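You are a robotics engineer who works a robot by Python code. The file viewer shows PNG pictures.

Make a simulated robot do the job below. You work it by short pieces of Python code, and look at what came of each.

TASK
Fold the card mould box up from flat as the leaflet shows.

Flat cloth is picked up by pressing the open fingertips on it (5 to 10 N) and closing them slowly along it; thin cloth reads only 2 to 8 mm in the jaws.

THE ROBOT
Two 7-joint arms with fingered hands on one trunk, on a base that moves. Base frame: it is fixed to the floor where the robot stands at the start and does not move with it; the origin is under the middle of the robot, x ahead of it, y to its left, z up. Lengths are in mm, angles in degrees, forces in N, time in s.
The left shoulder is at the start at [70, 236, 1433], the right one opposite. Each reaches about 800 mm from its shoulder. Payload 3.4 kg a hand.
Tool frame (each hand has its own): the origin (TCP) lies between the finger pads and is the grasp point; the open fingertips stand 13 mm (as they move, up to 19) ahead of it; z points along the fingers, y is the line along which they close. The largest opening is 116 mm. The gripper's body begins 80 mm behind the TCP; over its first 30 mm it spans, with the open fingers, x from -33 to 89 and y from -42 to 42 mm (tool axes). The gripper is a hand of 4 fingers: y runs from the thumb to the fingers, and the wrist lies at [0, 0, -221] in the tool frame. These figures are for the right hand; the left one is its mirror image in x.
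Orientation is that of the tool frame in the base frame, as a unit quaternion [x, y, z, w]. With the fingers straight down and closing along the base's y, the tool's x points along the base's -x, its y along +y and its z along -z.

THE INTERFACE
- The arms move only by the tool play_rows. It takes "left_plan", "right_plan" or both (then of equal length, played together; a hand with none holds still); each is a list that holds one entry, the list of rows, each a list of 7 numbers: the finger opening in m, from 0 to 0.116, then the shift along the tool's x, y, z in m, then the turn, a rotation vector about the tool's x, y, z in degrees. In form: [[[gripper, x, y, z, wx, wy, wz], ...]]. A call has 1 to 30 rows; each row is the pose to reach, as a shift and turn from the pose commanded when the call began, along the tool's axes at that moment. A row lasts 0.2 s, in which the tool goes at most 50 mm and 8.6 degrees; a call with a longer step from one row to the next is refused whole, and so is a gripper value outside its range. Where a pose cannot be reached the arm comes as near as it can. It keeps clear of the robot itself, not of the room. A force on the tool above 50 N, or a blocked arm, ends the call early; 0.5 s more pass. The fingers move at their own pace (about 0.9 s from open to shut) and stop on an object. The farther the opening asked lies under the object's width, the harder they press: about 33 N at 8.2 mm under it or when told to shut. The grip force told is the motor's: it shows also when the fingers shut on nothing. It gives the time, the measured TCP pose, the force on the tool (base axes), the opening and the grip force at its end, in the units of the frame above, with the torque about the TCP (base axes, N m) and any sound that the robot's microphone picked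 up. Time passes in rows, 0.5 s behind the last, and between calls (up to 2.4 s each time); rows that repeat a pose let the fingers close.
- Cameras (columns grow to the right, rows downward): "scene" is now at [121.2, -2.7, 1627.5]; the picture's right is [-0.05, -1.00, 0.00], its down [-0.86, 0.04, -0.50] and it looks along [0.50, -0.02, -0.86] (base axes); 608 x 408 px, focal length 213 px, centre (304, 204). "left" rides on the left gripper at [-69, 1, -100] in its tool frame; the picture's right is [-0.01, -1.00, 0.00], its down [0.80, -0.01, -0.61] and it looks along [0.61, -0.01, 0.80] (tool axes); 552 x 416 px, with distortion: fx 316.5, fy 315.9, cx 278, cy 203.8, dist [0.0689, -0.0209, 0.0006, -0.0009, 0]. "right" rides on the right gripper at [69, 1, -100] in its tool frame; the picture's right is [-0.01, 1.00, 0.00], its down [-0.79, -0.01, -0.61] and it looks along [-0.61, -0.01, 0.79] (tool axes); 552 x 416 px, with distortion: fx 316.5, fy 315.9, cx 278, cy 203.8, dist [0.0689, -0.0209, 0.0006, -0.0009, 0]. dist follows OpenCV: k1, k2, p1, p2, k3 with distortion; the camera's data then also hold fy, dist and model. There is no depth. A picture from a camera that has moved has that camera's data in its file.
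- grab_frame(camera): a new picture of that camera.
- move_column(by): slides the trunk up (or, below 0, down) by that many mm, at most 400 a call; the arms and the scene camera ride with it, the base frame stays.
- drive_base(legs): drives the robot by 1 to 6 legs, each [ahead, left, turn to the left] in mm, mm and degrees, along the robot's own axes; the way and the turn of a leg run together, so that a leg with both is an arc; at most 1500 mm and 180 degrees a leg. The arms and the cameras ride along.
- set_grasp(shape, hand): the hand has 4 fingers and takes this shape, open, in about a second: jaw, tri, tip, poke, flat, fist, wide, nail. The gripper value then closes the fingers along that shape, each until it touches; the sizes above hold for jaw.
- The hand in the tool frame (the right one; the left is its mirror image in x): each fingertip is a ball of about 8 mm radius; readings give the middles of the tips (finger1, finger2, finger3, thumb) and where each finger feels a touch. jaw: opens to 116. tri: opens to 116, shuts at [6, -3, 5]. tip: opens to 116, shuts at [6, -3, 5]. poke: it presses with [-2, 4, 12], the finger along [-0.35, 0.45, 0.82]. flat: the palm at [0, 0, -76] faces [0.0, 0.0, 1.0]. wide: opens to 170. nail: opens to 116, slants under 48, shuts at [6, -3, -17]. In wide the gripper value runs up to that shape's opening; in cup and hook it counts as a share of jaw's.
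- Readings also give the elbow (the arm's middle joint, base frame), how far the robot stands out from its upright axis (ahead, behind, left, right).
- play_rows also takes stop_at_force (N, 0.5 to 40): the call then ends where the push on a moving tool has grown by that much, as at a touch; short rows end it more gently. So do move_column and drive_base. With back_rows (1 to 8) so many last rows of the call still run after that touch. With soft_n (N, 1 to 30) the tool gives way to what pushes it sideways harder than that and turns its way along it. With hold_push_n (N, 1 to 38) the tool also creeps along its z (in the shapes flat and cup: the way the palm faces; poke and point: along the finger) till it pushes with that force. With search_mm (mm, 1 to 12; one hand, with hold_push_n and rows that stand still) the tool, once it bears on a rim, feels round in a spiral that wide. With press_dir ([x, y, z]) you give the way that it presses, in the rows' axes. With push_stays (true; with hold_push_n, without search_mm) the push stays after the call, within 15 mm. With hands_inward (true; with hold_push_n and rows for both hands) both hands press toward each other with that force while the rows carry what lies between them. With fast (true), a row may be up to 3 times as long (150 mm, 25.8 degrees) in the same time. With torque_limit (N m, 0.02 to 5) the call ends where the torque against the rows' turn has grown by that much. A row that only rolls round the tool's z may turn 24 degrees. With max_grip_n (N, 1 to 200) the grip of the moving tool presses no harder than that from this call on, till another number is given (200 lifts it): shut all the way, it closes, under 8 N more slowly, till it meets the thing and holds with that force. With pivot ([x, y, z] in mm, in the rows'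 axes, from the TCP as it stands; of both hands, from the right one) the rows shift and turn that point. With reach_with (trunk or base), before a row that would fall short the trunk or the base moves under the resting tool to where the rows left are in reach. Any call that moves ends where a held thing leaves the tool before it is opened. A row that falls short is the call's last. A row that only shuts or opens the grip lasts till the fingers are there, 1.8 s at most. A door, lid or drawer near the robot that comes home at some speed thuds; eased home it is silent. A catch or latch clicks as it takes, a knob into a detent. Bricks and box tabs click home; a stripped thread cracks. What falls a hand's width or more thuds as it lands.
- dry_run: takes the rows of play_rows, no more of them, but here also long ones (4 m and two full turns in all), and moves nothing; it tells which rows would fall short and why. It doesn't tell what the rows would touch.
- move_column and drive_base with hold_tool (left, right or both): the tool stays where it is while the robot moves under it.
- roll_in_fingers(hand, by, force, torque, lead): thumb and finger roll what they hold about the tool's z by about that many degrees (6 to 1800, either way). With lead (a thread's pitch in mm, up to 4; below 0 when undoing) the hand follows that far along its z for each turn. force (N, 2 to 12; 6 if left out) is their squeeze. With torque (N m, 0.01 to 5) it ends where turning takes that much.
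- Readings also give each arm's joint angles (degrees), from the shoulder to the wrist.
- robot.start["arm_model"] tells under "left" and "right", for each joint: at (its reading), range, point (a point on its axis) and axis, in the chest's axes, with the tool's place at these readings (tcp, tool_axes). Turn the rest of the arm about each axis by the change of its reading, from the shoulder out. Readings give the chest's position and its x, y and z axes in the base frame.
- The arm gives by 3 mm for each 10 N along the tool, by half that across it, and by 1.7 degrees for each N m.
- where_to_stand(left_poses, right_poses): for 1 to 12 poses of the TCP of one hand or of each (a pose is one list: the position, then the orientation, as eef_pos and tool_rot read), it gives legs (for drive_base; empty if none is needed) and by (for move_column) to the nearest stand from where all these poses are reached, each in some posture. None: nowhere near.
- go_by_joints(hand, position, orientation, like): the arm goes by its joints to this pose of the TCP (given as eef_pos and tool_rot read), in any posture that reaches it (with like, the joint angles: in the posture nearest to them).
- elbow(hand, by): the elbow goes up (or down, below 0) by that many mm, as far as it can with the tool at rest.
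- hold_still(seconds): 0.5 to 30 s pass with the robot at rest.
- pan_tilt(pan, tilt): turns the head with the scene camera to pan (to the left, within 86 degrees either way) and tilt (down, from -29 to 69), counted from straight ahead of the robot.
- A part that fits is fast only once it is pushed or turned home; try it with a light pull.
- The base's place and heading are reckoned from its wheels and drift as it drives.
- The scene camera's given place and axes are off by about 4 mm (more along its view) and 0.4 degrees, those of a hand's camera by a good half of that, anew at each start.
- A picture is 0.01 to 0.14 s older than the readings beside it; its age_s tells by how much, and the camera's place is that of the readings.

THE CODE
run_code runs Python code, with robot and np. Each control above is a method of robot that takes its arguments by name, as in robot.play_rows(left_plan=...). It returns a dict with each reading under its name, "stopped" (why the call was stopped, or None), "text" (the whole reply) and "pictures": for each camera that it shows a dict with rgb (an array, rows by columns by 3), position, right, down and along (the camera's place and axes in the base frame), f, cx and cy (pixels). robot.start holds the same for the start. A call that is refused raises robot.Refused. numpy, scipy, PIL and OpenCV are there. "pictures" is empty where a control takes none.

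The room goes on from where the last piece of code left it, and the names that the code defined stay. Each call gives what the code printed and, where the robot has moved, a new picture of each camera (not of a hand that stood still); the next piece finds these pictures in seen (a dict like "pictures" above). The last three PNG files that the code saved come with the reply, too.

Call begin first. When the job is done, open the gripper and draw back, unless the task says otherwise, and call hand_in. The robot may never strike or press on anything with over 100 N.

Request:
begin()

```text
The code runs in /workdir/runs/start0.
time_s: 0.0
left_eef_pos: [430.2, 174.8, 1108.5]
left_tool_rot: [0.0, 1.0, -0.001, 0.0]
left_ft_force: [-1.0, 0.0, -0.4]
left_wrist_torque: [-0.02, -0.02, 0.02]
left_opening: 115.8
left_grip_force: 0.0
left_shape: jaw
left_fingertips: [[-19.3, 66.0, 5.5], [19.1, 65.7, 4.6], [19.1, -65.9, 5.2], [-19.2, -66.2, 5.0]]
left_joint angles: [56.5, 47.7, -69.8, 110.7, -112.5, 92.4, -31.5]
left_elbow: [244.4, 421.4, 1328.2]
right_eef_pos: [325.8, -121.0, 1080.8]
right_tool_rot: [0.0, 1.0, 0.0, -0.002]
right_ft_force: [-0.3, -0.1, 0.2]
right_wrist_torque: [-0.01, 0.02, -0.01]
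right_opening: 116.2
right_grip_force: 0.0
right_shape: jaw
right_fingertips: [[18.7, 65.6, 5.4], [-18.8, 66.5, 4.9], [-19.1, -66.1, 5.1], [19.3, -64.8, 5.3]]
right_joint angles: [14.1, 28.9, -41.7, 127.7, 34.3, -114.7, -33.7]
right_elbow: [153.3, -350.8, 1201.2]
trunk travel left (down, up): [-940.0, 0.0]
robot x, y, heading: [-1.4, -0.9, -0.0]
stands out: [525.0, 263.0, 491.0, 424.0]
chest position: [2.8, 0.9, 1433.5]
chest axes: [[1.0, 0.0, -0.0022], [0.0, 1.0, -0.0003], [0.0022, 0.0003, 1.0]]
head pan, tilt: [-2.6, 59.6]
at 0 s; pictures: scene, right, left
```

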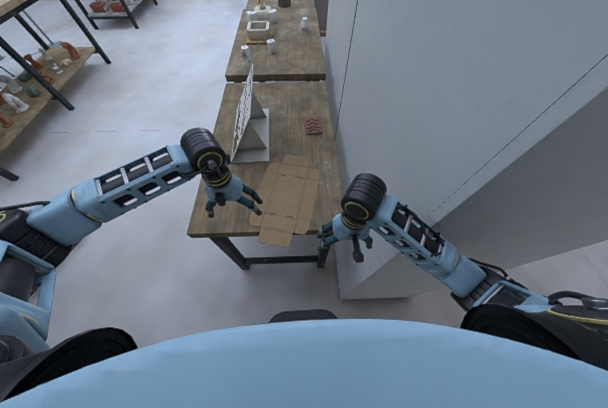

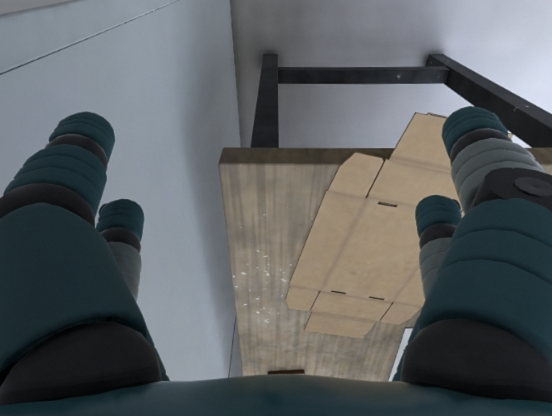

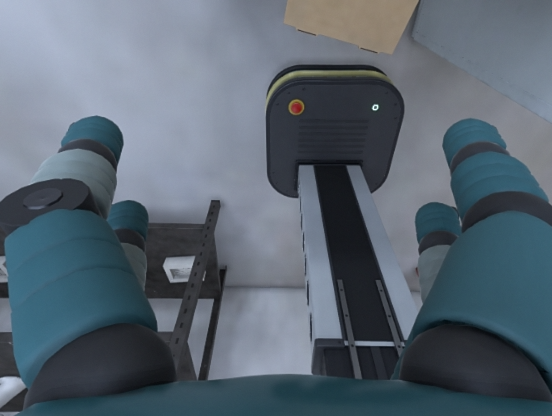

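```python
from PIL import Image
import cv2, json
print(robot.start.keys())
P=robot.start['pictures']
for k,v in P.items():
    print(k,{a:b for a,b in v.items() if a!='rgb'})
im=Image.fromarray(P['scene']['rgb'])
im.crop((170,40,400,280)).resize((1150,1200),Image.LANCZOS).save('s.png')
print(robot.start['arm_model'])
```

```text
dict_keys(['stopped', 'text', 'time_s', 'left_eef_pos', 'left_tool_rot', 'left_ft_force', 'left_wrist_torque', 'left_opening', 'left_grip_force', 'left_shape', 'left_fingertips', 'left_joint angles', 'left_elbow', 'right_eef_pos', 'right_tool_rot', 'right_ft_force', 'right_wrist_torque', 'right_opening', 'right_grip_force', 'right_shape', 'right_fingertips', 'right_joint angles', 'right_elbow', 'trunk travel left (down, up)', 'robot x, y, heading', 'stands out', 'chest position', 'chest axes', 'head pan, tilt', 'pictures', 'arm_model'])
scene {'position': array([ 121.2,   -2.7, 1627.5]), 'right': array([-4.620e-02, -9.989e-01,  4.000e-04]), 'down': array([-0.8628,  0.0397, -0.5041]), 'along': array([ 0.5035, -0.0236, -0.8637]), 'f': 213.0, 'cx': 304.0, 'cy': 204.0, 'age_s': 0.046}
right {'position': array([ 257. , -120.9, 1180.5]), 'right': array([ 0.0104,  1.    , -0.0011]), 'down': array([ 0.7952, -0.0075,  0.6063]), 'along': array([ 0.6062, -0.0073, -0.7952]), 'f': 316.5, 'cx': 278.0, 'cy': 203.8, 'fy': 315.9, 'dist': array([ 0.0689, -0.0209,  0.0006, -0.0009,  0.    ]), 'model': 'radial', 'age_s': 0.045}
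left {'position': array([ 497.8,  176.1, 1209.1]), 'right': array([ 1.01e-02, -1.00e+00,  4.00e-04]), 'down': array([-0.7941, -0.0077,  0.6077]), 'along': array([-0.6077, -0.0065, -0.7941]), 'f': 316.5, 'cx': 278.0, 'cy': 203.8, 'fy': 315.9, 'dist': array([ 0.0689, -0.0209,  0.0006, -0.0009,  0.    ]), 'model': 'radial', 'age_s': 0.042}
{'left': {'at': [56.49, 47.68, -69.76, 110.69, -112.47, 92.42, -31.47], 'range': [[-66.0, 170.0], [-23.0, 147.0], [-147.0, 147.0], [2.0, 144.0], [-164.0, 164.0], [-115.0, 115.0], [-172.0, 172.0]], 'point': [[66.9, 168.8, 0.3], [66.9, 235.7, 0.3], [113.0, 296.3, -30.1], [242.7, 419.8, -103.6], [316.2, 350.5, -110.2], [423.8, 174.6, -101.2], [424.0, 174.6, -156.2]], 'axis': [[0.0, -1.0, -0.0003], [0.5502, -0.0002, 0.835], [-0.5622, -0.7395, 0.3702], [-0.3026, -0.2326, -0.9243], [-0.5214, 0.8522, -0.0438], [0.853, 0.522, 0.0029], [-0.0033, -0.0003, 1.0]], 'slides': [False, False, False, False, False, False, False], 'tcp': [424.5, 174.7, -322.6], 'tool_axes': [[-1.0, 0.0, -0.0033], [0.0, 1.0, 0.0003], [0.0033, 0.0003, -1.0]]}, 'right': {'at': [14.14, 28.88, -41.71, 127.73, 34.26, -114.65, -33.66], 'range': [[-66.0, 170.0], [-23.0, 147.0], [-147.0, 147.0], [2.0, 144.0], [-164.0, 164.0], [-115.0, 115.0], [-172.0, 172.0]], 'point': [[66.9, -169.6, 0.2], [66.9, -236.5, 0.2], [84.6, -276.1, -69.5], [148.9, -351.8, -235.6], [216.7, -279.1, -216.4], [320.5, -123.1, -130.0], [320.6, -123.1, -185.0]], 'axis': [[0.0, -1.0, -0.0003], [-0.9692, 0.0001, -0.2463], [0.2157, -0.4828, -0.8488], [0.556, -0.6539, 0.5132], [0.5029, 0.7562, 0.4186], [0.832, -0.5547, 0.0024], [0.003, 0.0001, -1.0]], 'slides': [False, False, False, False, False, False, False], 'tcp': [321.1, -123.1, -351.5], 'tool_axes': [[-1.0, 0.0006, -0.003], [0.0006, 1.0, 0.0001], [0.003, 0.0001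, -1.0]]}}
at 0 s; pictures: s.png
```

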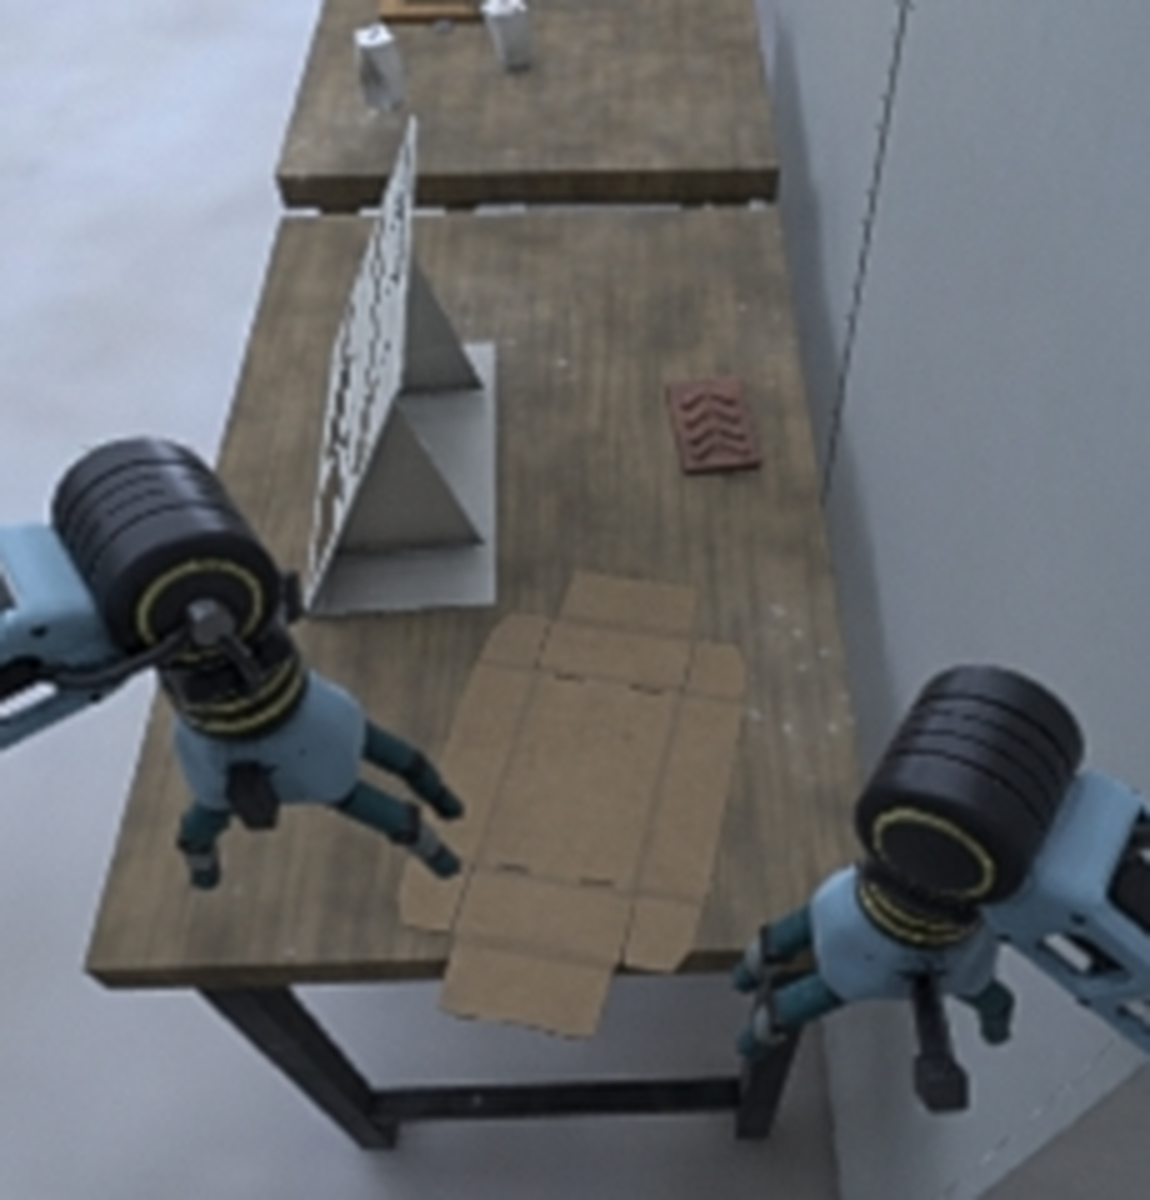

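```python
from scipy.spatial.transform import Rotation as Rot
np.set_printoptions(precision=1,suppress=True,linewidth=160)
def ray(c,u,v):
    if 'dist' in c:
        K=np.array([[c['f'],0,c['cx']],[0,c['fy'],c['cy']],[0,0,1]])
        x,y=cv2.undistortPoints(np.array([[[u,v]]],float),K,np.array(c['dist']))[0,0]
    else:
        x=(u-c['cx'])/c['f'];y=(v-c['cy'])/c['f']
    d=x*c['right']+y*c['down']+c['along']
    return np.array(c['position'],float),d/np.linalg.norm(d)
def onz(c,u,v,z):
    p,d=ray(c,u,v); return p+d*(z-p[2])/d[2]
def proj(c,X):
    X=np.atleast_2d(np.array(X,float))-c['position']
    Q=np.stack([X@c['right'],X@c['down'],X@c['along']],1)
    x=Q[:,0]/Q[:,2];y=Q[:,1]/Q[:,2]
    if 'dist' in c:
        k1,k2,p1,p2,k3=c['dist'];r2=x*x+y*y;g=1+k1*r2+k2*r2*r2
        x,y=x*g+2*p1*x*y+p2*(r2+2*x*x),y*g+p1*(r2+2*y*y)+2*p2*x*y
        return np.stack([c['f']*x+c['cx'],c['fy']*y+c['cy']],1)
    return np.stack([c['f']*x+c['cx'],c['f']*y+c['cy']],1)
def tri(obs):
    A=np.zeros((3,3));b=np.zeros(3)
    for c,u,v in obs:
        p,d=ray(c,u,v);M=np.eye(3)-np.outer(d,d);A+=M;b+=M@p
    X=np.linalg.solve(A,b)
    return X,[np.round(proj(c,X)[0]-[u,v],1) for c,u,v in obs]
def crop(c,box,s,name,grid=False):
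    im=Image.fromarray(c['rgb']).crop(box)
    im=im.resize((int(im.width*s),int(im.height*s)),Image.BICUBIC)
    if grid:
        from PIL import ImageDraw
        d=ImageDraw.Draw(im)
        for u in range((box[0]//grid+1)*grid,box[2],grid):
            x=(u+0.5-box[0])*s; d.line([(x,0),(x,8)],fill=(255,255,0)); d.text((x+2,8),str(u),fill=(255,255,0))
        for v in range((box[1]//grid+1)*grid,box[3],grid):
            y=(v+0.5-box[1])*s; d.line([(0,y),(8,y)],fill=(255,255,0)); d.text((10,y-4),str(v),fill=(255,255,0))
    im.save(name)
S=P['scene'];R_=P['right']
def sp(x,y): return (170+x/5-0.5,40+y/5-0.5)
print(tri([(S,*sp(695,588)),(R_,305,330)]))
print(tri([(S,*sp(575,572)),(R_,364,338)]))
print(tri([(S,*sp(595,1037)),(R_,416,112)]))
print(tri([(S,*sp(675,969)),(R_,356,152)]))
print(tri([(S,*sp(597,882)),(R_,387,204)]))
print(tri([(S,*sp(647,688)),(R_,338,292)]))
```

```text
(array([885.9, -65.9, 799. ]), [array([ 0.8, -0.4]), array([ 1.9, -0.9])])
(array([908.9,  59.8, 803.6]), [array([ 0.4, -0.3]), array([ 1. , -0.7])])
(array([407.6,  46.3, 798.6]), [array([ 0. , -0.1]), array([ 0.1, -0.3])])
(array([459.8, -20.4, 803.7]), [array([-0.1,  0.2]), array([-0.3,  0.7])])
(array([551.6,  42.5, 794. ]), [array([ 0.2, -0.4]), array([ 0.7, -1. ])])
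(array([759. ,  -9.9, 798.5]), [array([ 0.5, -0.3]), array([ 1.2, -0.8])])
at 0 s; pictures: none, as the robot has not moved
```

```python
for n,(x,y) in dict(tNL=(87,968),tFL=(283,216),tFR=(778,207),tR=(858,760),tNmid=(700,950),standNL=(305,614),standNR=(495,604),standFR=(495,343),red=(712,425),
   bFL=(575,572),bFR=(695,588),bNL=(441,1012),bNR=(595,1037),baseFL=(535,668),baseFR=(683,692),baseNR=(637,893),baseNL=(470,866)).items():
    print(n,onz(S,*sp(x,y),800))
print(onz(R_,221,163,800),onz(R_,240,370,800))
print('floor wall',onz(S,340,298,0),onz(S,410,297,0))
r=robot.pan_tilt(pan=45,tilt=40)
```

```text
tNL [485.8 468.3 800. ]
tFL [1572.8  455.1  800. ]
tFR [1563.5 -213.1  800. ]
tR [ 663. -201.  800.]
tNmid [478.5 -42.7 800. ]
standNL [865.7 336.2 800. ]
standNR [870.2 143.9 800. ]
standFR [1290.3  159.7  800. ]
red [1130.3  -95.1  800. ]
bFL [910.4  62.3 800. ]
bFR [882.5 -61.5 800. ]
bNL [433.7 171.4 800. ]
bNR [406.7  46.2 800. ]
baseFL [785.4 101.6 800. ]
baseFR [749.4 -42.2 800. ]
baseNR [534.4   8.7 800. ]
baseNL [567.6 154.5 800. ]
[ 475.8 -201.9  800. ] [1058.8 -222.6  800. ]
floor wall [ 293.4 -264.8    0. ] [ 277.1 -758.7    0. ]
at 2 s; pictures: scene
```

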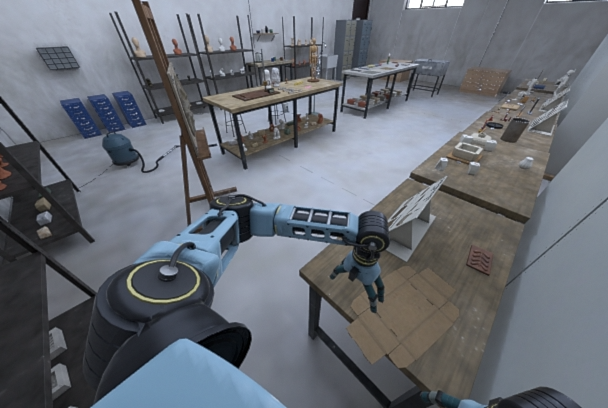

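```python
c=seen['scene']
for n,(u,v) in dict(easel1=(189,224),easel2=(222,212),tleg=(311,336),shelf=(93,240),t2=(245,168)).items(): print(n,onz(c,u,v,0))
r=robot.pan_tilt(pan=85,tilt=45)
c=robot.grab_frame(camera='scene')['pictures']['scene'];crop(c,(0,0,608,408),2,'a.png',50);cA=c
r=robot.pan_tilt(pan=-80,tilt=45)
c=robot.grab_frame(camera='scene')['pictures']['scene'];crop(c,(0,0,608,408),2,'b.png',50);cB=c
r=robot.pan_tilt(pan=20,tilt=45)
```

```text
easel1 [ 387.2 2100.6    0. ]
easel2 [ 737.3 2023.5   -0. ]
tleg [532.  411.5   0. ]
shelf [-388.7 2561.6    0. ]
t2 [1478.1 2682.7    0. ]
at 8 s; pictures: scene, a.png, b.png
```

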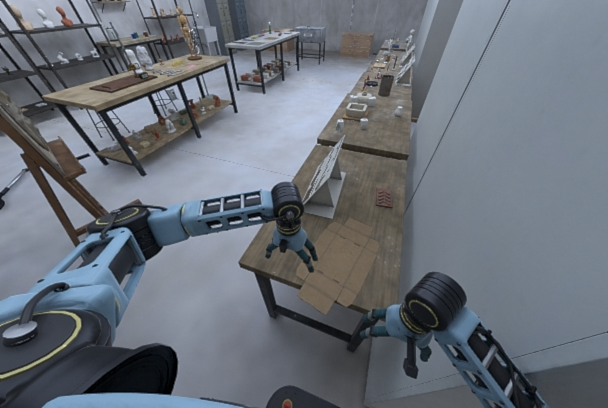

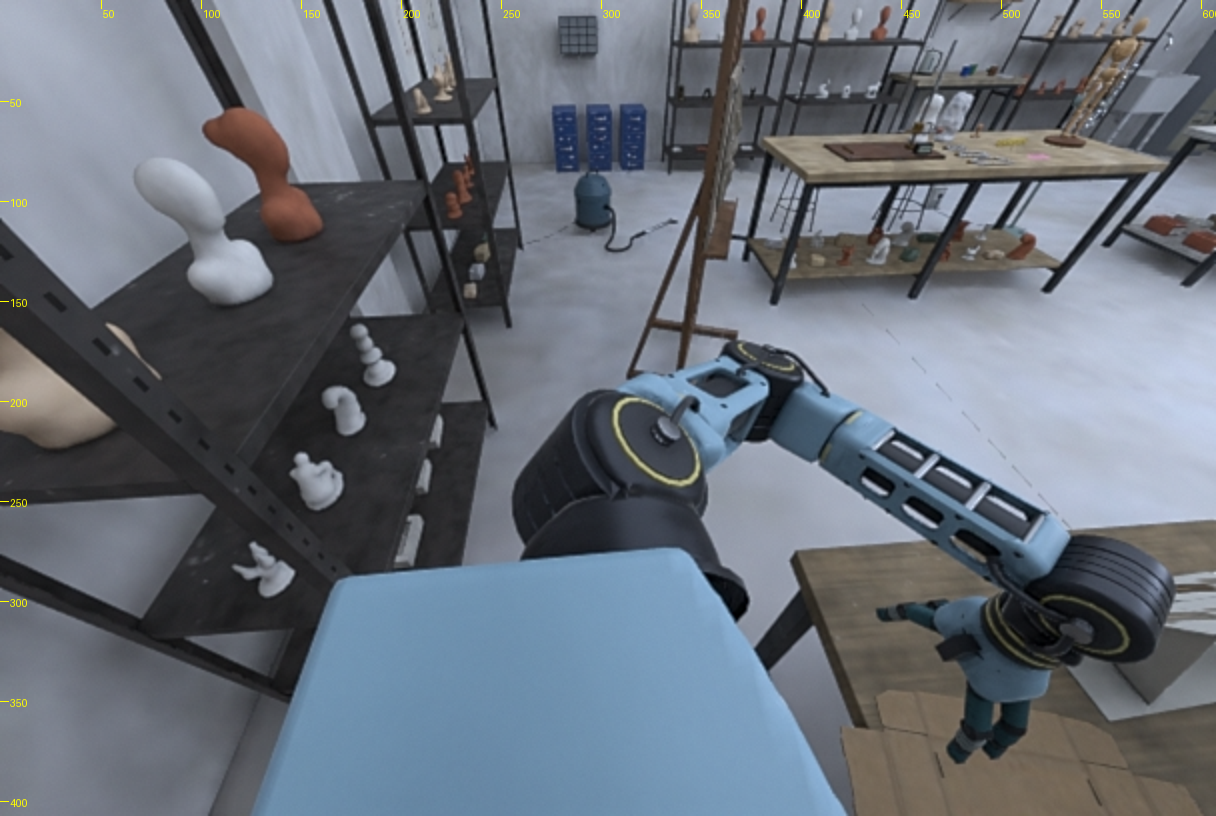

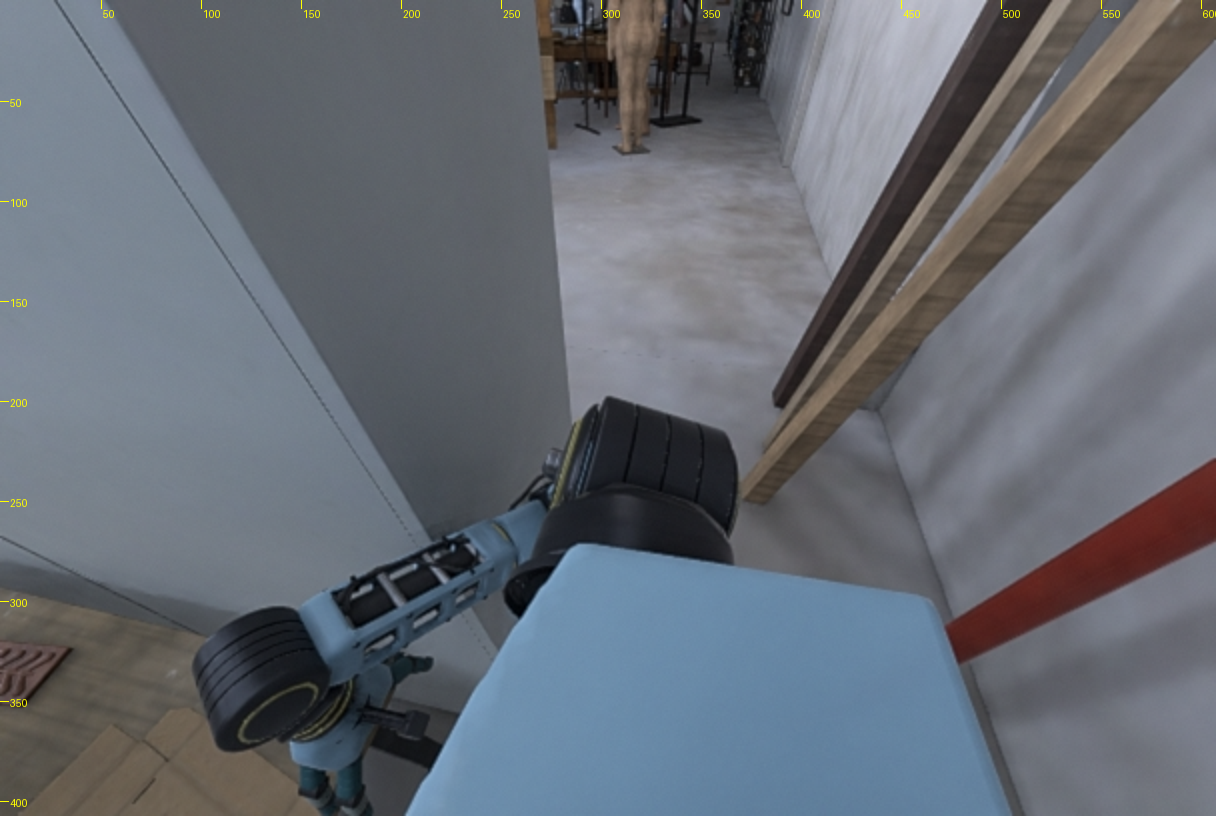

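```python
for n,(x,y) in dict(shelfleg=(494,428),shelf2=(509,326),easel=(632,373),easel2=(683,366),t2=(775,303),t2b=(913,296),tleg=(762,668)).items(): print(n,onz(cA,x/2,y/2,0))
c=seen['scene']
for n,(u,v) in dict(easel=(78,244),tleg=(273,317),t2=(143,175),wall=(363,400)).items(): print(n,onz(c,u,v,0))
L=P['left']
for n,(u,v) in dict(shelfleg=(216,201),b1=(266,72),b2=(404,80),b3=(270,190),b4=(385,190)).items(): print(n,onz(L,u,v,0),onz(L,u,v,200))
```

```text
shelfleg [-405.  1625.7    0. ]
shelf2 [-398.1 2559.9    0. ]
easel [ 368.4 1999.6   -0. ]
easel2 [ 684.1 2036.6    0. ]
t2 [1496.8 2679.8    0. ]
t2b [2544.6 2681.4    0. ]
tleg [612.1 431.8   0. ]
easel [ 476.8 2364.1    0. ]
tleg [525.8 407.5   0. ]
t2 [1465.5 2673.2    0. ]
wall [ 305.3 -264.8    0. ]
shelfleg [-413.5  461.7    0. ] [-262.8  414.4  200. ]
b1 [173.6 215.5   0. ] [227.2 209.  200. ]
b2 [ 147.5 -288.4    0. ] [ 205.5 -211.6  200. ]
b3 [-346.8  204.2    0. ] [-207.1  199.6  200. ]
b4 [-342. -328.    0.] [-203.1 -244.6  200. ]
at 8 s; pictures: none, as the robot has not moved
```

```python
r=robot.drive_base(legs=[[30,1050,0]])
print(r['stopped'],r['robot x, y, heading'])
if not r['stopped']:
    r=robot.drive_base(legs=[[900,0,0],[0,0,-90]])
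    print(r['text'])
r=robot.pan_tilt(pan=0,tilt=45)
```

```text
None [18.0, 1018.9, 1.4]
time_s: 23.7
left_eef_pos: [1074.5, 623.4, 1108.6]
left_tool_rot: [0.689, 0.725, 0.0, -0.001]
left_ft_force: [-0.3, 0.3, -0.6]
left_wrist_torque: [-0.01, -0.01, -0.02]
left_opening: 115.8
left_grip_force: 0.0
left_shape: jaw
left_fingertips: [[-19.3, 66.0, 5.5], [19.1, 65.7, 4.6], [19.1, -65.9, 5.2], [-19.2, -66.2, 5.0]]
left_joint angles: [56.5, 47.6, -69.8, 110.6, -112.4, 92.5, -31.5]
left_elbow: [1311.1, 818.1, 1329.8]
right_eef_pos: [772.9, 710.6, 1080.7]
right_tool_rot: [0.689, 0.725, 0.001, -0.002]
right_ft_force: [0.3, -0.2, 0.2]
right_wrist_torque: [0.02, -0.01, -0.05]
right_opening: 116.2
right_grip_force: 0.1
right_shape: jaw
right_fingertips: [[18.7, 65.6, 5.4], [-18.8, 66.5, 4.9], [-19.1, -66.1, 5.1], [19.3, -64.8, 5.3]]
right_joint angles: [14.2, 28.8, -41.7, 127.7, 34.3, -114.7, -33.6]
right_elbow: [531.2, 872.2, 1200.5]
trunk travel left (down, up): [-940.0, 0.0]
robot x, y, heading: [879.3, 1041.8, -87.1]
stands out: [525.0, 263.0, 491.0, 424.0]
chest position: [878.6, 1040.9, 1433.9]
chest axes: [[0.051, -0.9987, -0.0022], [0.9987, 0.051, 0.0], [0.0001, -0.0022, 1.0]]
head pan, tilt: [19.9, 45.0]
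at 25 s; pictures: scene, right, left
```

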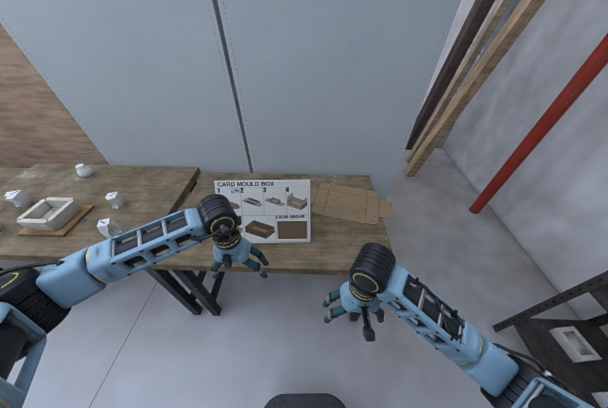

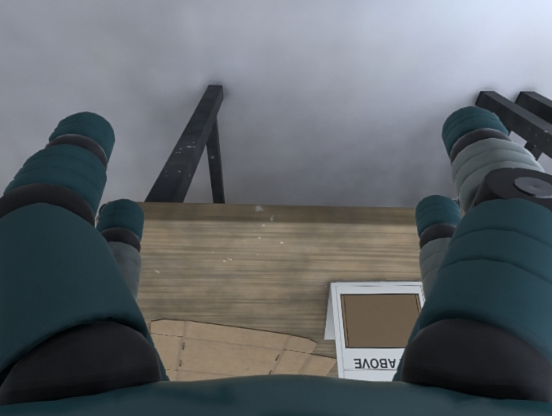

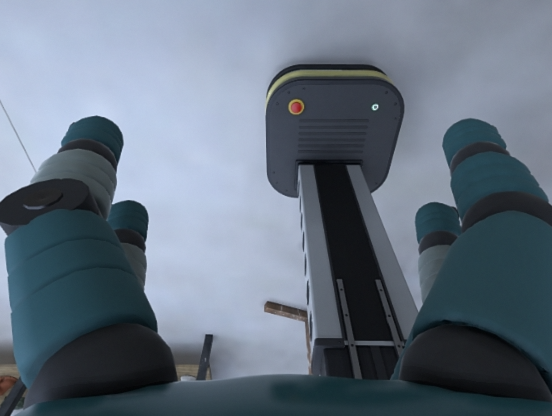

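```python
from scipy.spatial.transform import Slerp
ST={'r':r}
GR={'left':0.116,'right':0.116}
def upd(r):
    if 'left_eef_pos' in r: ST['r']=r
    return r
def cur(h):
    r=ST['r'];return np.array(r[h+'_eef_pos'],float),Rot.from_quat(r[h+'_tool_rot'])
def RZ(z,y):
    z=np.array(z,float);z/=np.linalg.norm(z);y=np.array(y,float);y-=z*(y@z);y/=np.linalg.norm(y)
    return Rot.from_matrix(np.stack([np.cross(y,z),y,z],1))
def rows_for(h,poses,start=None):
    p0,R0=start if start is not None else cur(h)
    return [[float(g)]+list(map(float,R0.inv().apply(np.array(p)-p0)/1000))+list(map(float,(R0.inv()*R).as_rotvec(degrees=True))) for p,R,g in poses]
def interp(p0,R0,p1,R1,n):
    rv=(R0.inv()*R1).as_rotvec()
    return [(p0+(np.array(p1)-p0)*t,R0*Rot.from_rotvec(rv*t)) for t in np.arange(1,n+1)/n]
def nsteps(p0,R0,p1,R1,st,sa):
    return max(1,int(np.ceil(np.linalg.norm(np.array(p1)-p0)/st)),int(np.ceil(np.degrees((R0.inv()*R1).magnitude())/sa)))
def brief(r,hs=('left','right')):
    s=f"t={r['time_s']} stopped={r['stopped']}"
    for h in hs:
        R=Rot.from_quat(r[h+'_tool_rot']).as_matrix()
        s+=f"\n {h}: p={r[h+'_eef_pos']} z={np.round(R[:,2],2).tolist()} y={np.round(R[:,1],2).tolist()} F={r[h+'_ft_force']} open={r[h+'_opening']} gf={r[h+'_grip_force']}"
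    for l in r['text'].split('\n'):
        k=l.split(':')[0]
        if any(w in k for w in ['eef_pos','tool_rot','ft_force','wrist_torque','_opening','grip_force','_shape','fingertips','joint angles','_elbow','trunk travel','robot x','stands out','chest','head pan','time_s']): continue
        if l.strip(): s+='\n  | '+l
    print(s)
def dry(h,p,R):
    return robot.dry_run(**{h+'_plan':[rows_for(h,[(p,R,GR[h])])]})['text']
r=upd(robot.hold_still(seconds=0.5))
Rl=RZ([0,-1,0.1],[1,0,0])
print(Rl.as_matrix())
print(dry('left',[1075,520,1020],Rl))
```

```text
[[ 0.   1.   0. ]
 [-0.1  0.  -1. ]
 [-1.   0.   0.1]]
left hand would fall short: row 1 (row 1: joint 5 at its end (1 is at the shoulder); short by 80.0 mm and 55.0 degrees; another posture of the arm reaches the last pose; with reach_with the robot looks for a place from which the rows are in reach)
left fingertips at the last pose, as now bent (base frame): [[1141.0, 517.0, 1040.0], [1141.0, 513.0, 1002.0], [1009.0, 513.0, 1002.0], [1009.0, 517.0, 1040.0]]
at 25 s; pictures: scene
```

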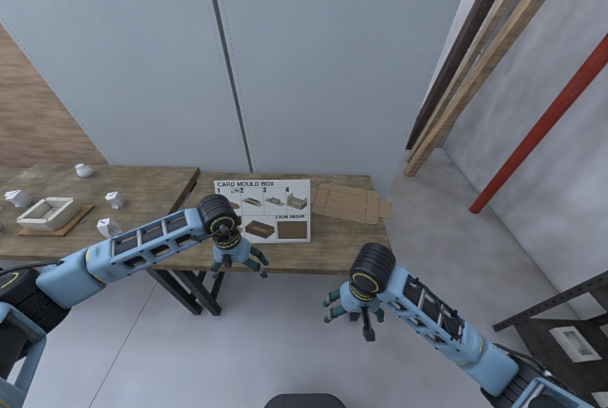

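```python
from scipy.optimize import least_squares
AM=robot.start['arm_model']
def chest(r=None):
    r=r or ST['r'];return np.array(r['chest position'],float),np.array(r['chest axes'],float)
# chest axes rows are axes? check below
def rodr(a,t):
    K=np.array([[0,-a[2],a[1]],[a[2],0,-a[0]],[-a[1],a[0],0]]);return np.eye(3)+np.sin(t)*K+(1-np.cos(t))*K@K
_M={h:dict(at=np.array(AM[h]['at']),pt=np.array(AM[h]['point']),ax=np.array([np.array(a)/np.linalg.norm(a) for a in AM[h]['axis']]),tcp=np.array(AM[h]['tcp']),T=Rot.from_matrix(np.array(AM[h]['tool_axes']).T).as_matrix(),rg=np.array(AM[h]['range'])) for h in AM}
def fkc(h,q):
    m=_M[h];R=np.eye(3);t=np.zeros(3);pts=[]
    for i in range(7):
        pts.append(R@m['pt'][i]+t)
        Ri=rodr(m['ax'][i],np.radians(q[i]-m['at'][i]))
        t=t+R@(m['pt'][i]-Ri@m['pt'][i]);R=R@Ri
    return R@m['tcp']+t,R@m['T'],np.array(pts)
def fk(h,q,ch=None):
    cp,ca=ch or chest();p,R,pts=fkc(h,q)
    return cp+ca.T@p,Rot.from_matrix(ca.T@R),cp+pts@ca
for h in ('left','right'):
    p,R,pts=fk(h,ST['r'][h+'_joint angles']);print(p,cur(h)[0],np.degrees((R.inv()*cur(h)[1]).magnitude()),pts[3],ST['r'][h+'_elbow'])
def ik(h,p,R,q0,ch=None,w=0.02):
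    cp,ca=ch or chest();pc=ca@(np.array(p,float)-cp);Rc=ca@R.as_matrix();rg=_M[h]['rg'];mid=rg.mean(1);half=(rg[:,1]-rg[:,0])/2
    def f(q):
        a,B,_=fkc(h,q);E=B.T@Rc
        return np.r_[a-pc,Rot.from_matrix(E).as_rotvec(degrees=True)*3,w*100*((q-mid)/half)**3]
    s=least_squares(f,np.clip(q0,rg[:,0]+1,rg[:,1]-1),bounds=(rg[:,0],rg[:,1]),max_nfev=60)
    return s.x,np.linalg.norm(s.fun[:6]),np.min(np.minimum(s.x-rg[:,0],rg[:,1]-s.x))
def iks(h,p,R,ch=None,n=12):
    rg=_M[h]['rg'];rs=np.random.RandomState(0);out=[]
    for i in range(n):
        q0=np.array(ST['r'][h+'_joint angles']) if i==0 else rs.uniform(rg[:,0]*.8,rg[:,1]*.8)
        q,e,m=ik(h,p,R,q0,ch)
        if e<3 and not any(np.abs(q-o[0]).max()<15 for o in out): out.append((q,e,m))
    return out
for q,e,m in iks('left',[1075,520,1020],Rl): print(q,e,m,fk('left',q)[2][3])
```

```text
[1075.4  627.1 1110.2] [1074.5  624.6 1108.9] 0.17871388348416534 [1310.9  820.6 1329.7] [1311.4, 818.6, 1331.3]
[ 772.7  714.8 1082. ] [ 773.4  711.  1080.8] 0.2252464315210024 [ 535.7  874.3 1198. ] [536.6, 870.1, 1198.6]
[   7.6   24.9  -53.2   71.3 -104.6  -52.1 -131.2] 0.02804847857180032 40.81228437405102 [1214.7  940.3 1180.8]
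[ 14.   28.3 -64.8  71.3  85.2  58.1  47.5] 0.009438810418232288 51.33325783287263 [1228.6  919.  1191.5]
[  4.1  22.2 -46.4  71.3  68.7  48.5  50.3] 0.00133982531984941 45.1797490874444 [1203.8  952.4 1175. ]
[ -7.6 -17.6  12.8  71.3 145.8 -36.2 -75.5] 0.04143723158094441 5.377386351025351 [1041.   989.6 1170.1]
[ -5.2   9.3 -23.3  71.3  37.8  37.   62.9] 0.0544974624224588 32.262612039939135 [1150.8  986.5 1161. ]
at 25 s; pictures: none, as the robot has not moved
```

```python
def gj(h,p,R,like=None):
    kw={} if like is None else dict(like=[float(x) for x in like])
    r=upd(robot.go_by_joints(hand=h,position=[float(x) for x in p],orientation=[float(x) for x in R.as_quat()],**kw));return r
def mv(h,p=None,R=None,g=None,st=35,sa=7,hold=0,show=True,**kw):
    p0,R0=cur(h);p=p0 if p is None else np.array(p,float);R=R0 if R is None else R
    if g is not None: GR[h]=g
    n=nsteps(p0,R0,p,R,st,sa);ps=interp(p0,R0,p,R,n)+[(p,R)]*hold
    start=(p0,R0)
    for i in range(0,len(ps),30):
        ch=ps[i:i+30]
        r=upd(robot.play_rows(**{h+'_plan':[rows_for(h,[(a,b,GR[h]) for a,b in ch],start)]},**kw))
        start=ch[-1]
        if r['stopped']: break
    if show: brief(r,(h,))
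    return r
def grab(cam):
    return robot.grab_frame(camera=cam)['pictures'][cam]
Rl=RZ([0,-1,0.15],[1,0,0])
q,e,m=ik('left',[1075,580,1060],Rl,[7.6,24.9,-53.2,71.3,-104.6,-52.1,-131.2]);print(q,e,m)
r=gj('left',[1075,580,1060],Rl,q);brief(r,('left',))
r=mv('left',[1075,500,1010],Rl)
c=grab('left');crop(c,(0,0,552,416),2.2,'a.png')
```

```text
[  -0.1   34.8  -56.    89.7 -100.4  -59.  -139.1] 0.01261730214916273 32.896101460355396
Traceback (most recent call last):
  File "code9", line 21, in <module>
    r=gj('left',[1075,580,1060],Rl,q);brief(r,('left',))
  File "code9", line 4, in gj
    r=upd(robot.go_by_joints(hand=h,position=[float(x) for x in p],orientation=[float(x) for x in R.as_quat()],**kw));return r
          ~~~~~~~~~~~~~~~~~~^^^^^^^^^^^^^^^^^^^^^^^^^^^^^^^^^^^^^^^^^^^^^^^^^^^^^^^^^^^^^^^^^^^^^^^^^^^^^^^^^^^^^^^^
Refused: it found no way there; nothing moved
at 25 s; pictures: scene
```

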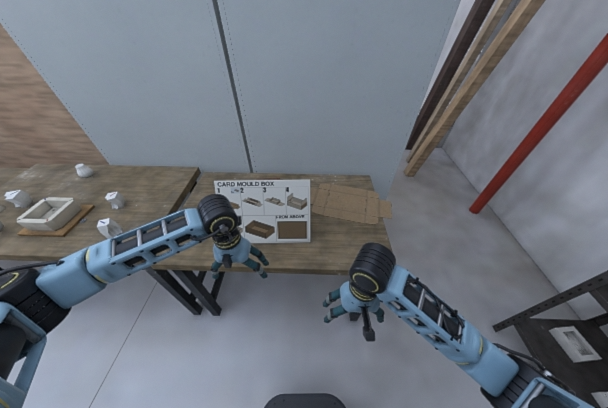

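```python
for like in ([14,28,-64,80,85,58,47],None):
    try:
        r=gj('left',[1075,580,1080],Rl,like);brief(r,('left',));print(r['left_joint angles']);break
    except robot.Refused as e: print(e)
```

```text
it found no way there; nothing moved
it found no way there; nothing moved
at 25 s; pictures: scene
```

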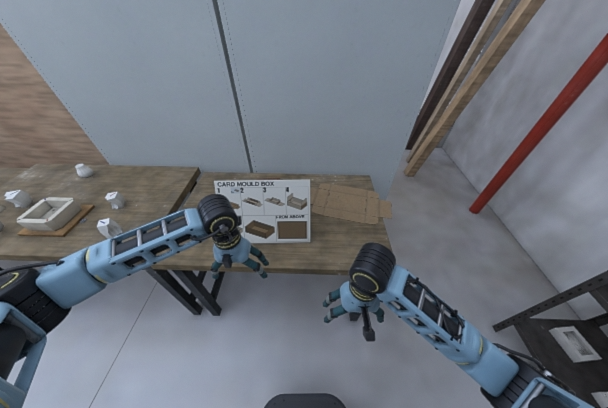

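```python
CAM={'right':np.array([69,1,-100.]),'left':np.array([-69,1,-100.])}
print(dry('left',[1300,650,1120],cur('left')[1]))
Rr=RZ([0,-0.45,-0.89],[1,0,0])
for cx in (980,1080,1180):
    pr=np.array([cx,560,1030])-Rr.apply(CAM['right']);print(pr,dry('right',pr,Rr))
```

```text
every row is in reach
left fingertips at the last pose, as now bent (base frame): [[1367.0, 634.0, 1116.0], [1365.0, 672.0, 1116.0], [1233.0, 665.0, 1116.0], [1235.0, 627.0, 1116.0]]
[979.  453.3 971.9] right hand would fall short: row 1 (row 1: the arm would meet the robot's body; short by 18.0 mm and 1.0 degrees; the last pose is in reach with the trunk moved by -150.0 mm; with reach_with the robot looks for a place from which the rows are in reach)
right fingertips at the last pose, as now bent (base frame): [[1044.0, 469.0, 960.0], [1044.0, 435.0, 977.0], [912.0, 435.0, 977.0], [912.0, 469.0, 960.0]]
[1079.   453.3  971.9] right hand would fall short: row 1 (row 1: the arm would meet the other arm; short by 121.0 mm and 8.0 degrees; no clear posture reaches the last pose from here; it does with the base 71.0 mm ahead and 71.0 to the left and the trunk moved by -300.0; with reach_with the robot looks for a place from which the rows are in reach)
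right fingertips at the last pose, as now bent (base frame): [[1144.0, 469.0, 960.0], [1144.0, 435.0, 977.0], [1012.0, 435.0, 977.0], [1012.0, 469.0, 960.0]]
[1179.   453.3  971.9] right hand would fall short: row 1 (row 1: the arm would meet the robot's body; short by 220.0 mm and 12.0 degrees; no clear posture reaches the last pose from here; it does with the base 0.0 mm ahead and 200.0 to the left and the trunk moved by -300.0; with reach_with the robot looks for a place from which the rows are in reach)
right fingertips at the last pose, as now bent (base frame): [[1244.0, 469.0, 960.0], [1244.0, 435.0, 978.0], [1112.0, 435.0, 977.0], [1112.0, 469.0, 960.0]]
at 25 s; pictures: scene
```

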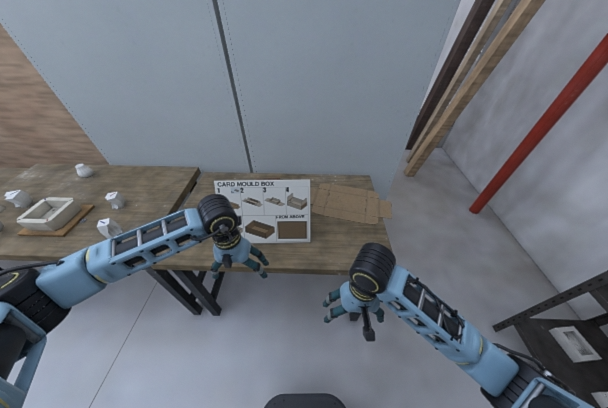

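```python
r=upd(robot.drive_base(legs=[[30,320,-3]]));print(r['stopped'],r['robot x, y, heading'])
r=upd(robot.move_column(by=-100))
pr=np.array([1070,600,1040])-Rr.apply(CAM['right']);print(dry('right',pr,Rr))
r=mv('right',pr,Rr)
c=grab('right');Image.fromarray(c['rgb'][::-1,::-1]).resize((1214,915),Image.BICUBIC).save('a.png')
```

```text
None [1191.7, 1021.2, -89.6]
every row is in reach
right fingertips at the last pose, as now bent (base frame): [[1134.0, 509.0, 968.0], [1134.0, 475.0, 985.0], [1002.0, 475.0, 986.0], [1002.0, 509.0, 969.0]]
t=32.2 stopped=None
 right: p=[1066.3, 495.0, 981.4] z=[-0.0, -0.45, -0.89] y=[1.0, 0.0, -0.0] F=[1.0, 0.1, -0.2] open=116.2 gf=0.0
  | right joints allow a turn about the tool's z of: [150.0, -180.0]
at 32 s; pictures: scene, right, left, a.png
```

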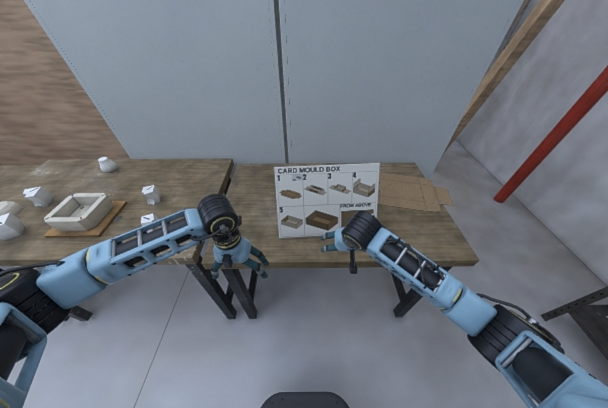

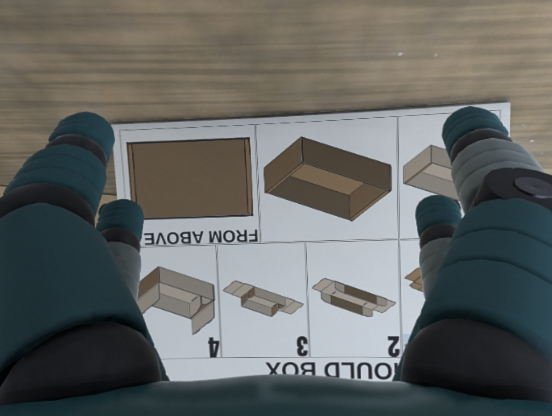

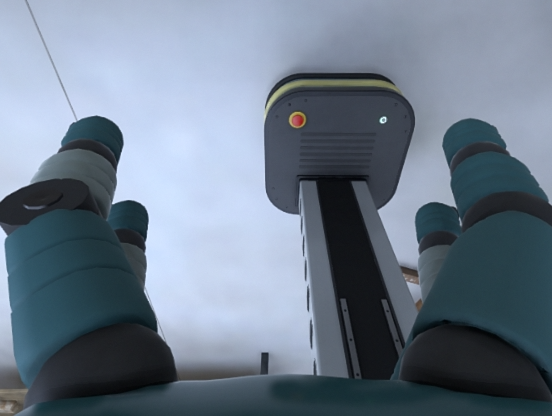

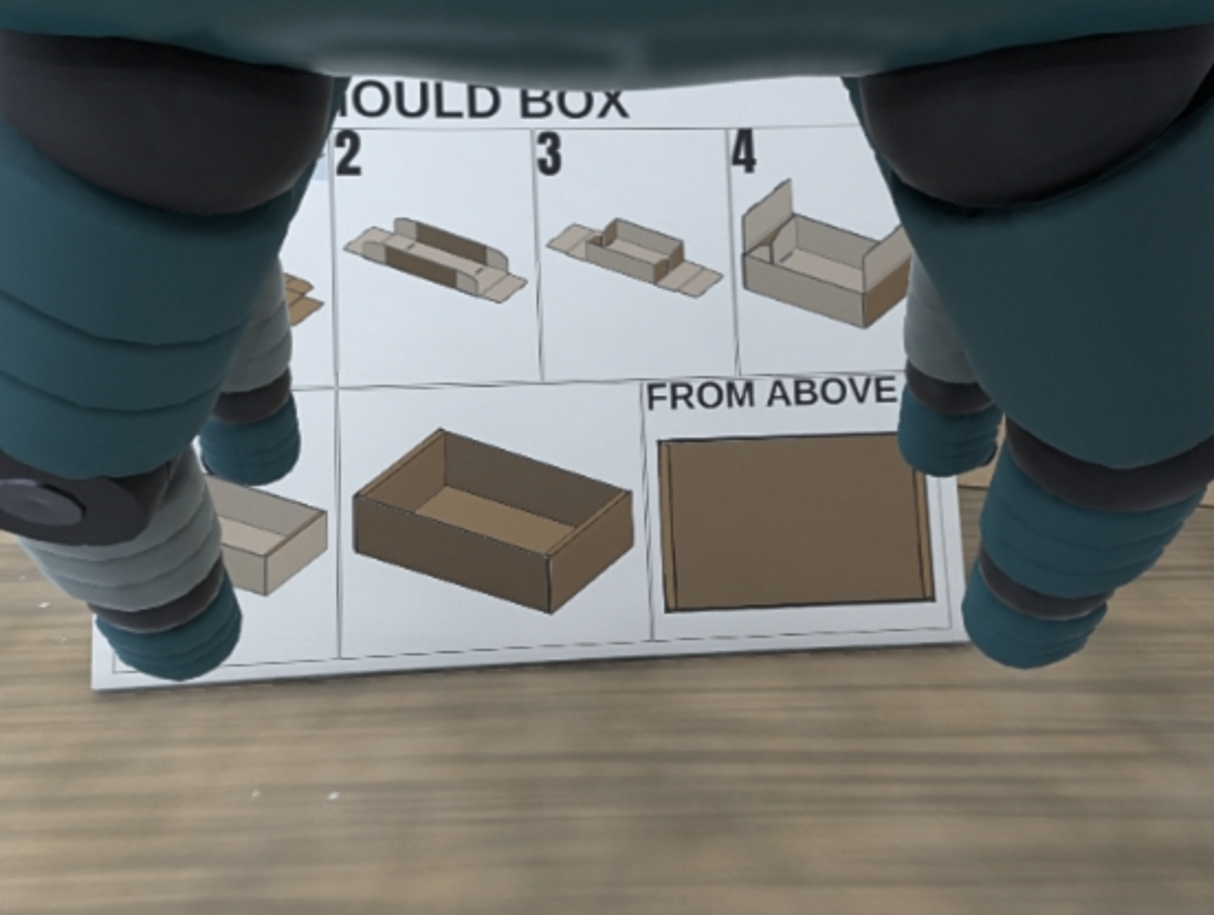

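```python
c1=c
def shot(pos,R,name,h='right'):
    pr=np.array(pos,float)-R.apply(CAM[h]);r=mv(h,pr,R)
    c=grab(h);Image.fromarray(c['rgb'][::-1,::-1]).resize((1214,915),Image.BICUBIC).save(name);return c
c2=shot([1170,560,1110],Rr,'a.png')
c3=shot([960,520,1110],Rr,'b.png')
```

```text
t=33.6 stopped=None
 right: p=[1172.0, 452.3, 1053.9] z=[-0.0, -0.45, -0.89] y=[1.0, -0.0, -0.0] F=[-0.3, 0.3, -0.4] open=116.2 gf=0.1
  | right joints allow a turn about the tool's z of: [120.0, -160.0]
t=35.6 stopped=None
 right: p=[956.2, 412.8, 1051.8] z=[0.01, -0.45, -0.89] y=[1.0, 0.0, 0.01] F=[0.4, 0.6, -0.1] open=116.2 gf=0.0
  | right joints allow a turn about the tool's z of: [230.0, -130.0]
at 36 s; pictures: scene, right, a.png, b.png
```

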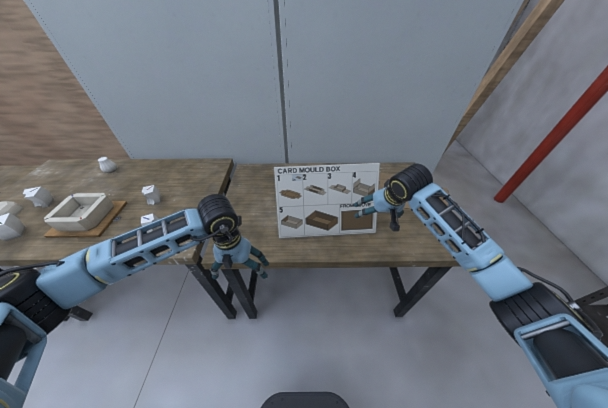

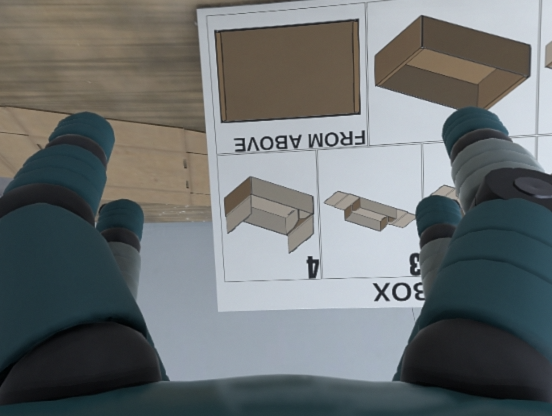

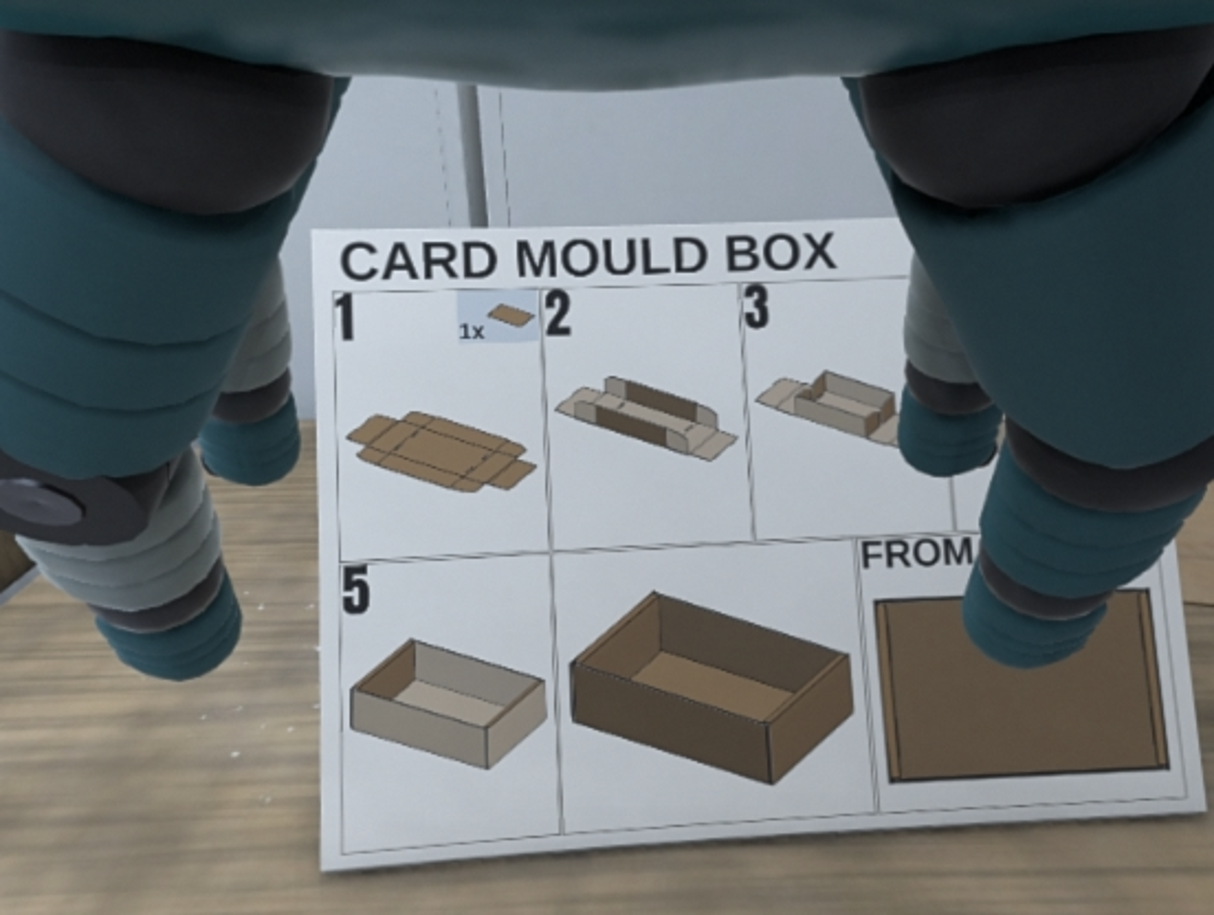

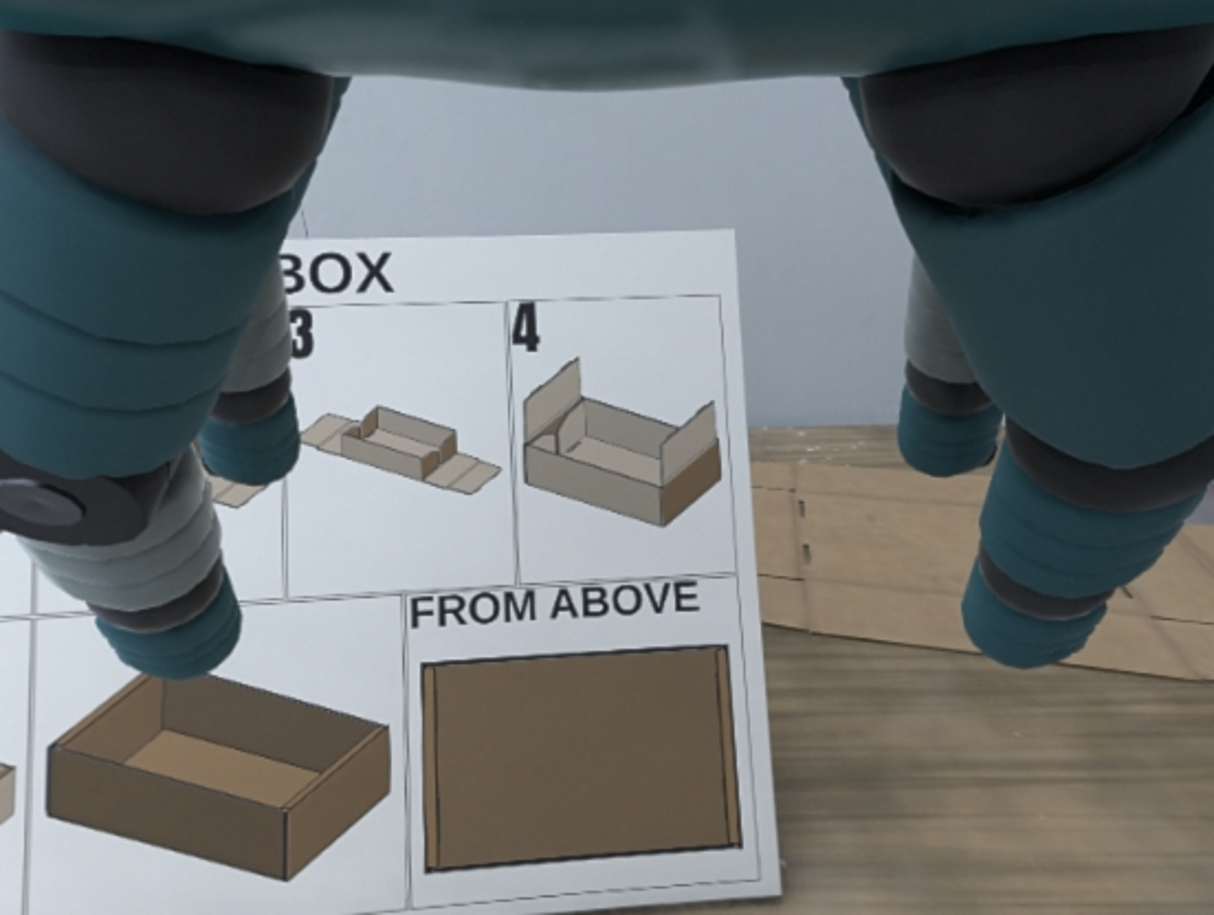

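```python
r=mv('right',[1040,680,1060],RZ([0,0,-1],[1,0,0]))
r=upd(robot.move_column(by=100));print(r['stopped'])
r=upd(robot.drive_base(legs=[[0,0,89.6]]));print(r['stopped'],r['robot x, y, heading'])
def goto(x,y,hd,**kw):
    X,Y,H=ST['r']['robot x, y, heading'];a=np.radians(H);d=np.array([x-X,y-Y])
    legs=[[float(d@[np.cos(a),np.sin(a)]),float(d@[-np.sin(a),np.cos(a)]),0]]
    if abs(hd-H)>0.5: legs.append([0,0,float(hd-H)])
    r=upd(robot.drive_base(legs=legs,**kw));print(r['stopped'],r['robot x, y, heading']);return r
r=goto(60,1000,0)
r=upd(robot.pan_tilt(pan=-35,tilt=50))
```

```text
t=38.2 stopped=None
 right: p=[1041.7, 678.6, 1057.9] z=[-0.01, -0.0, -1.0] y=[1.0, -0.01, -0.01] F=[0.9, -0.3, 0.6] open=116.2 gf=0.2
  | right joints allow a turn about the tool's z of: [190.0, -160.0]
None
None [1186.7, 1022.5, 0.5]
None [72.5, 1009.7, -0.4]
at 52 s; pictures: scene, right, left
```

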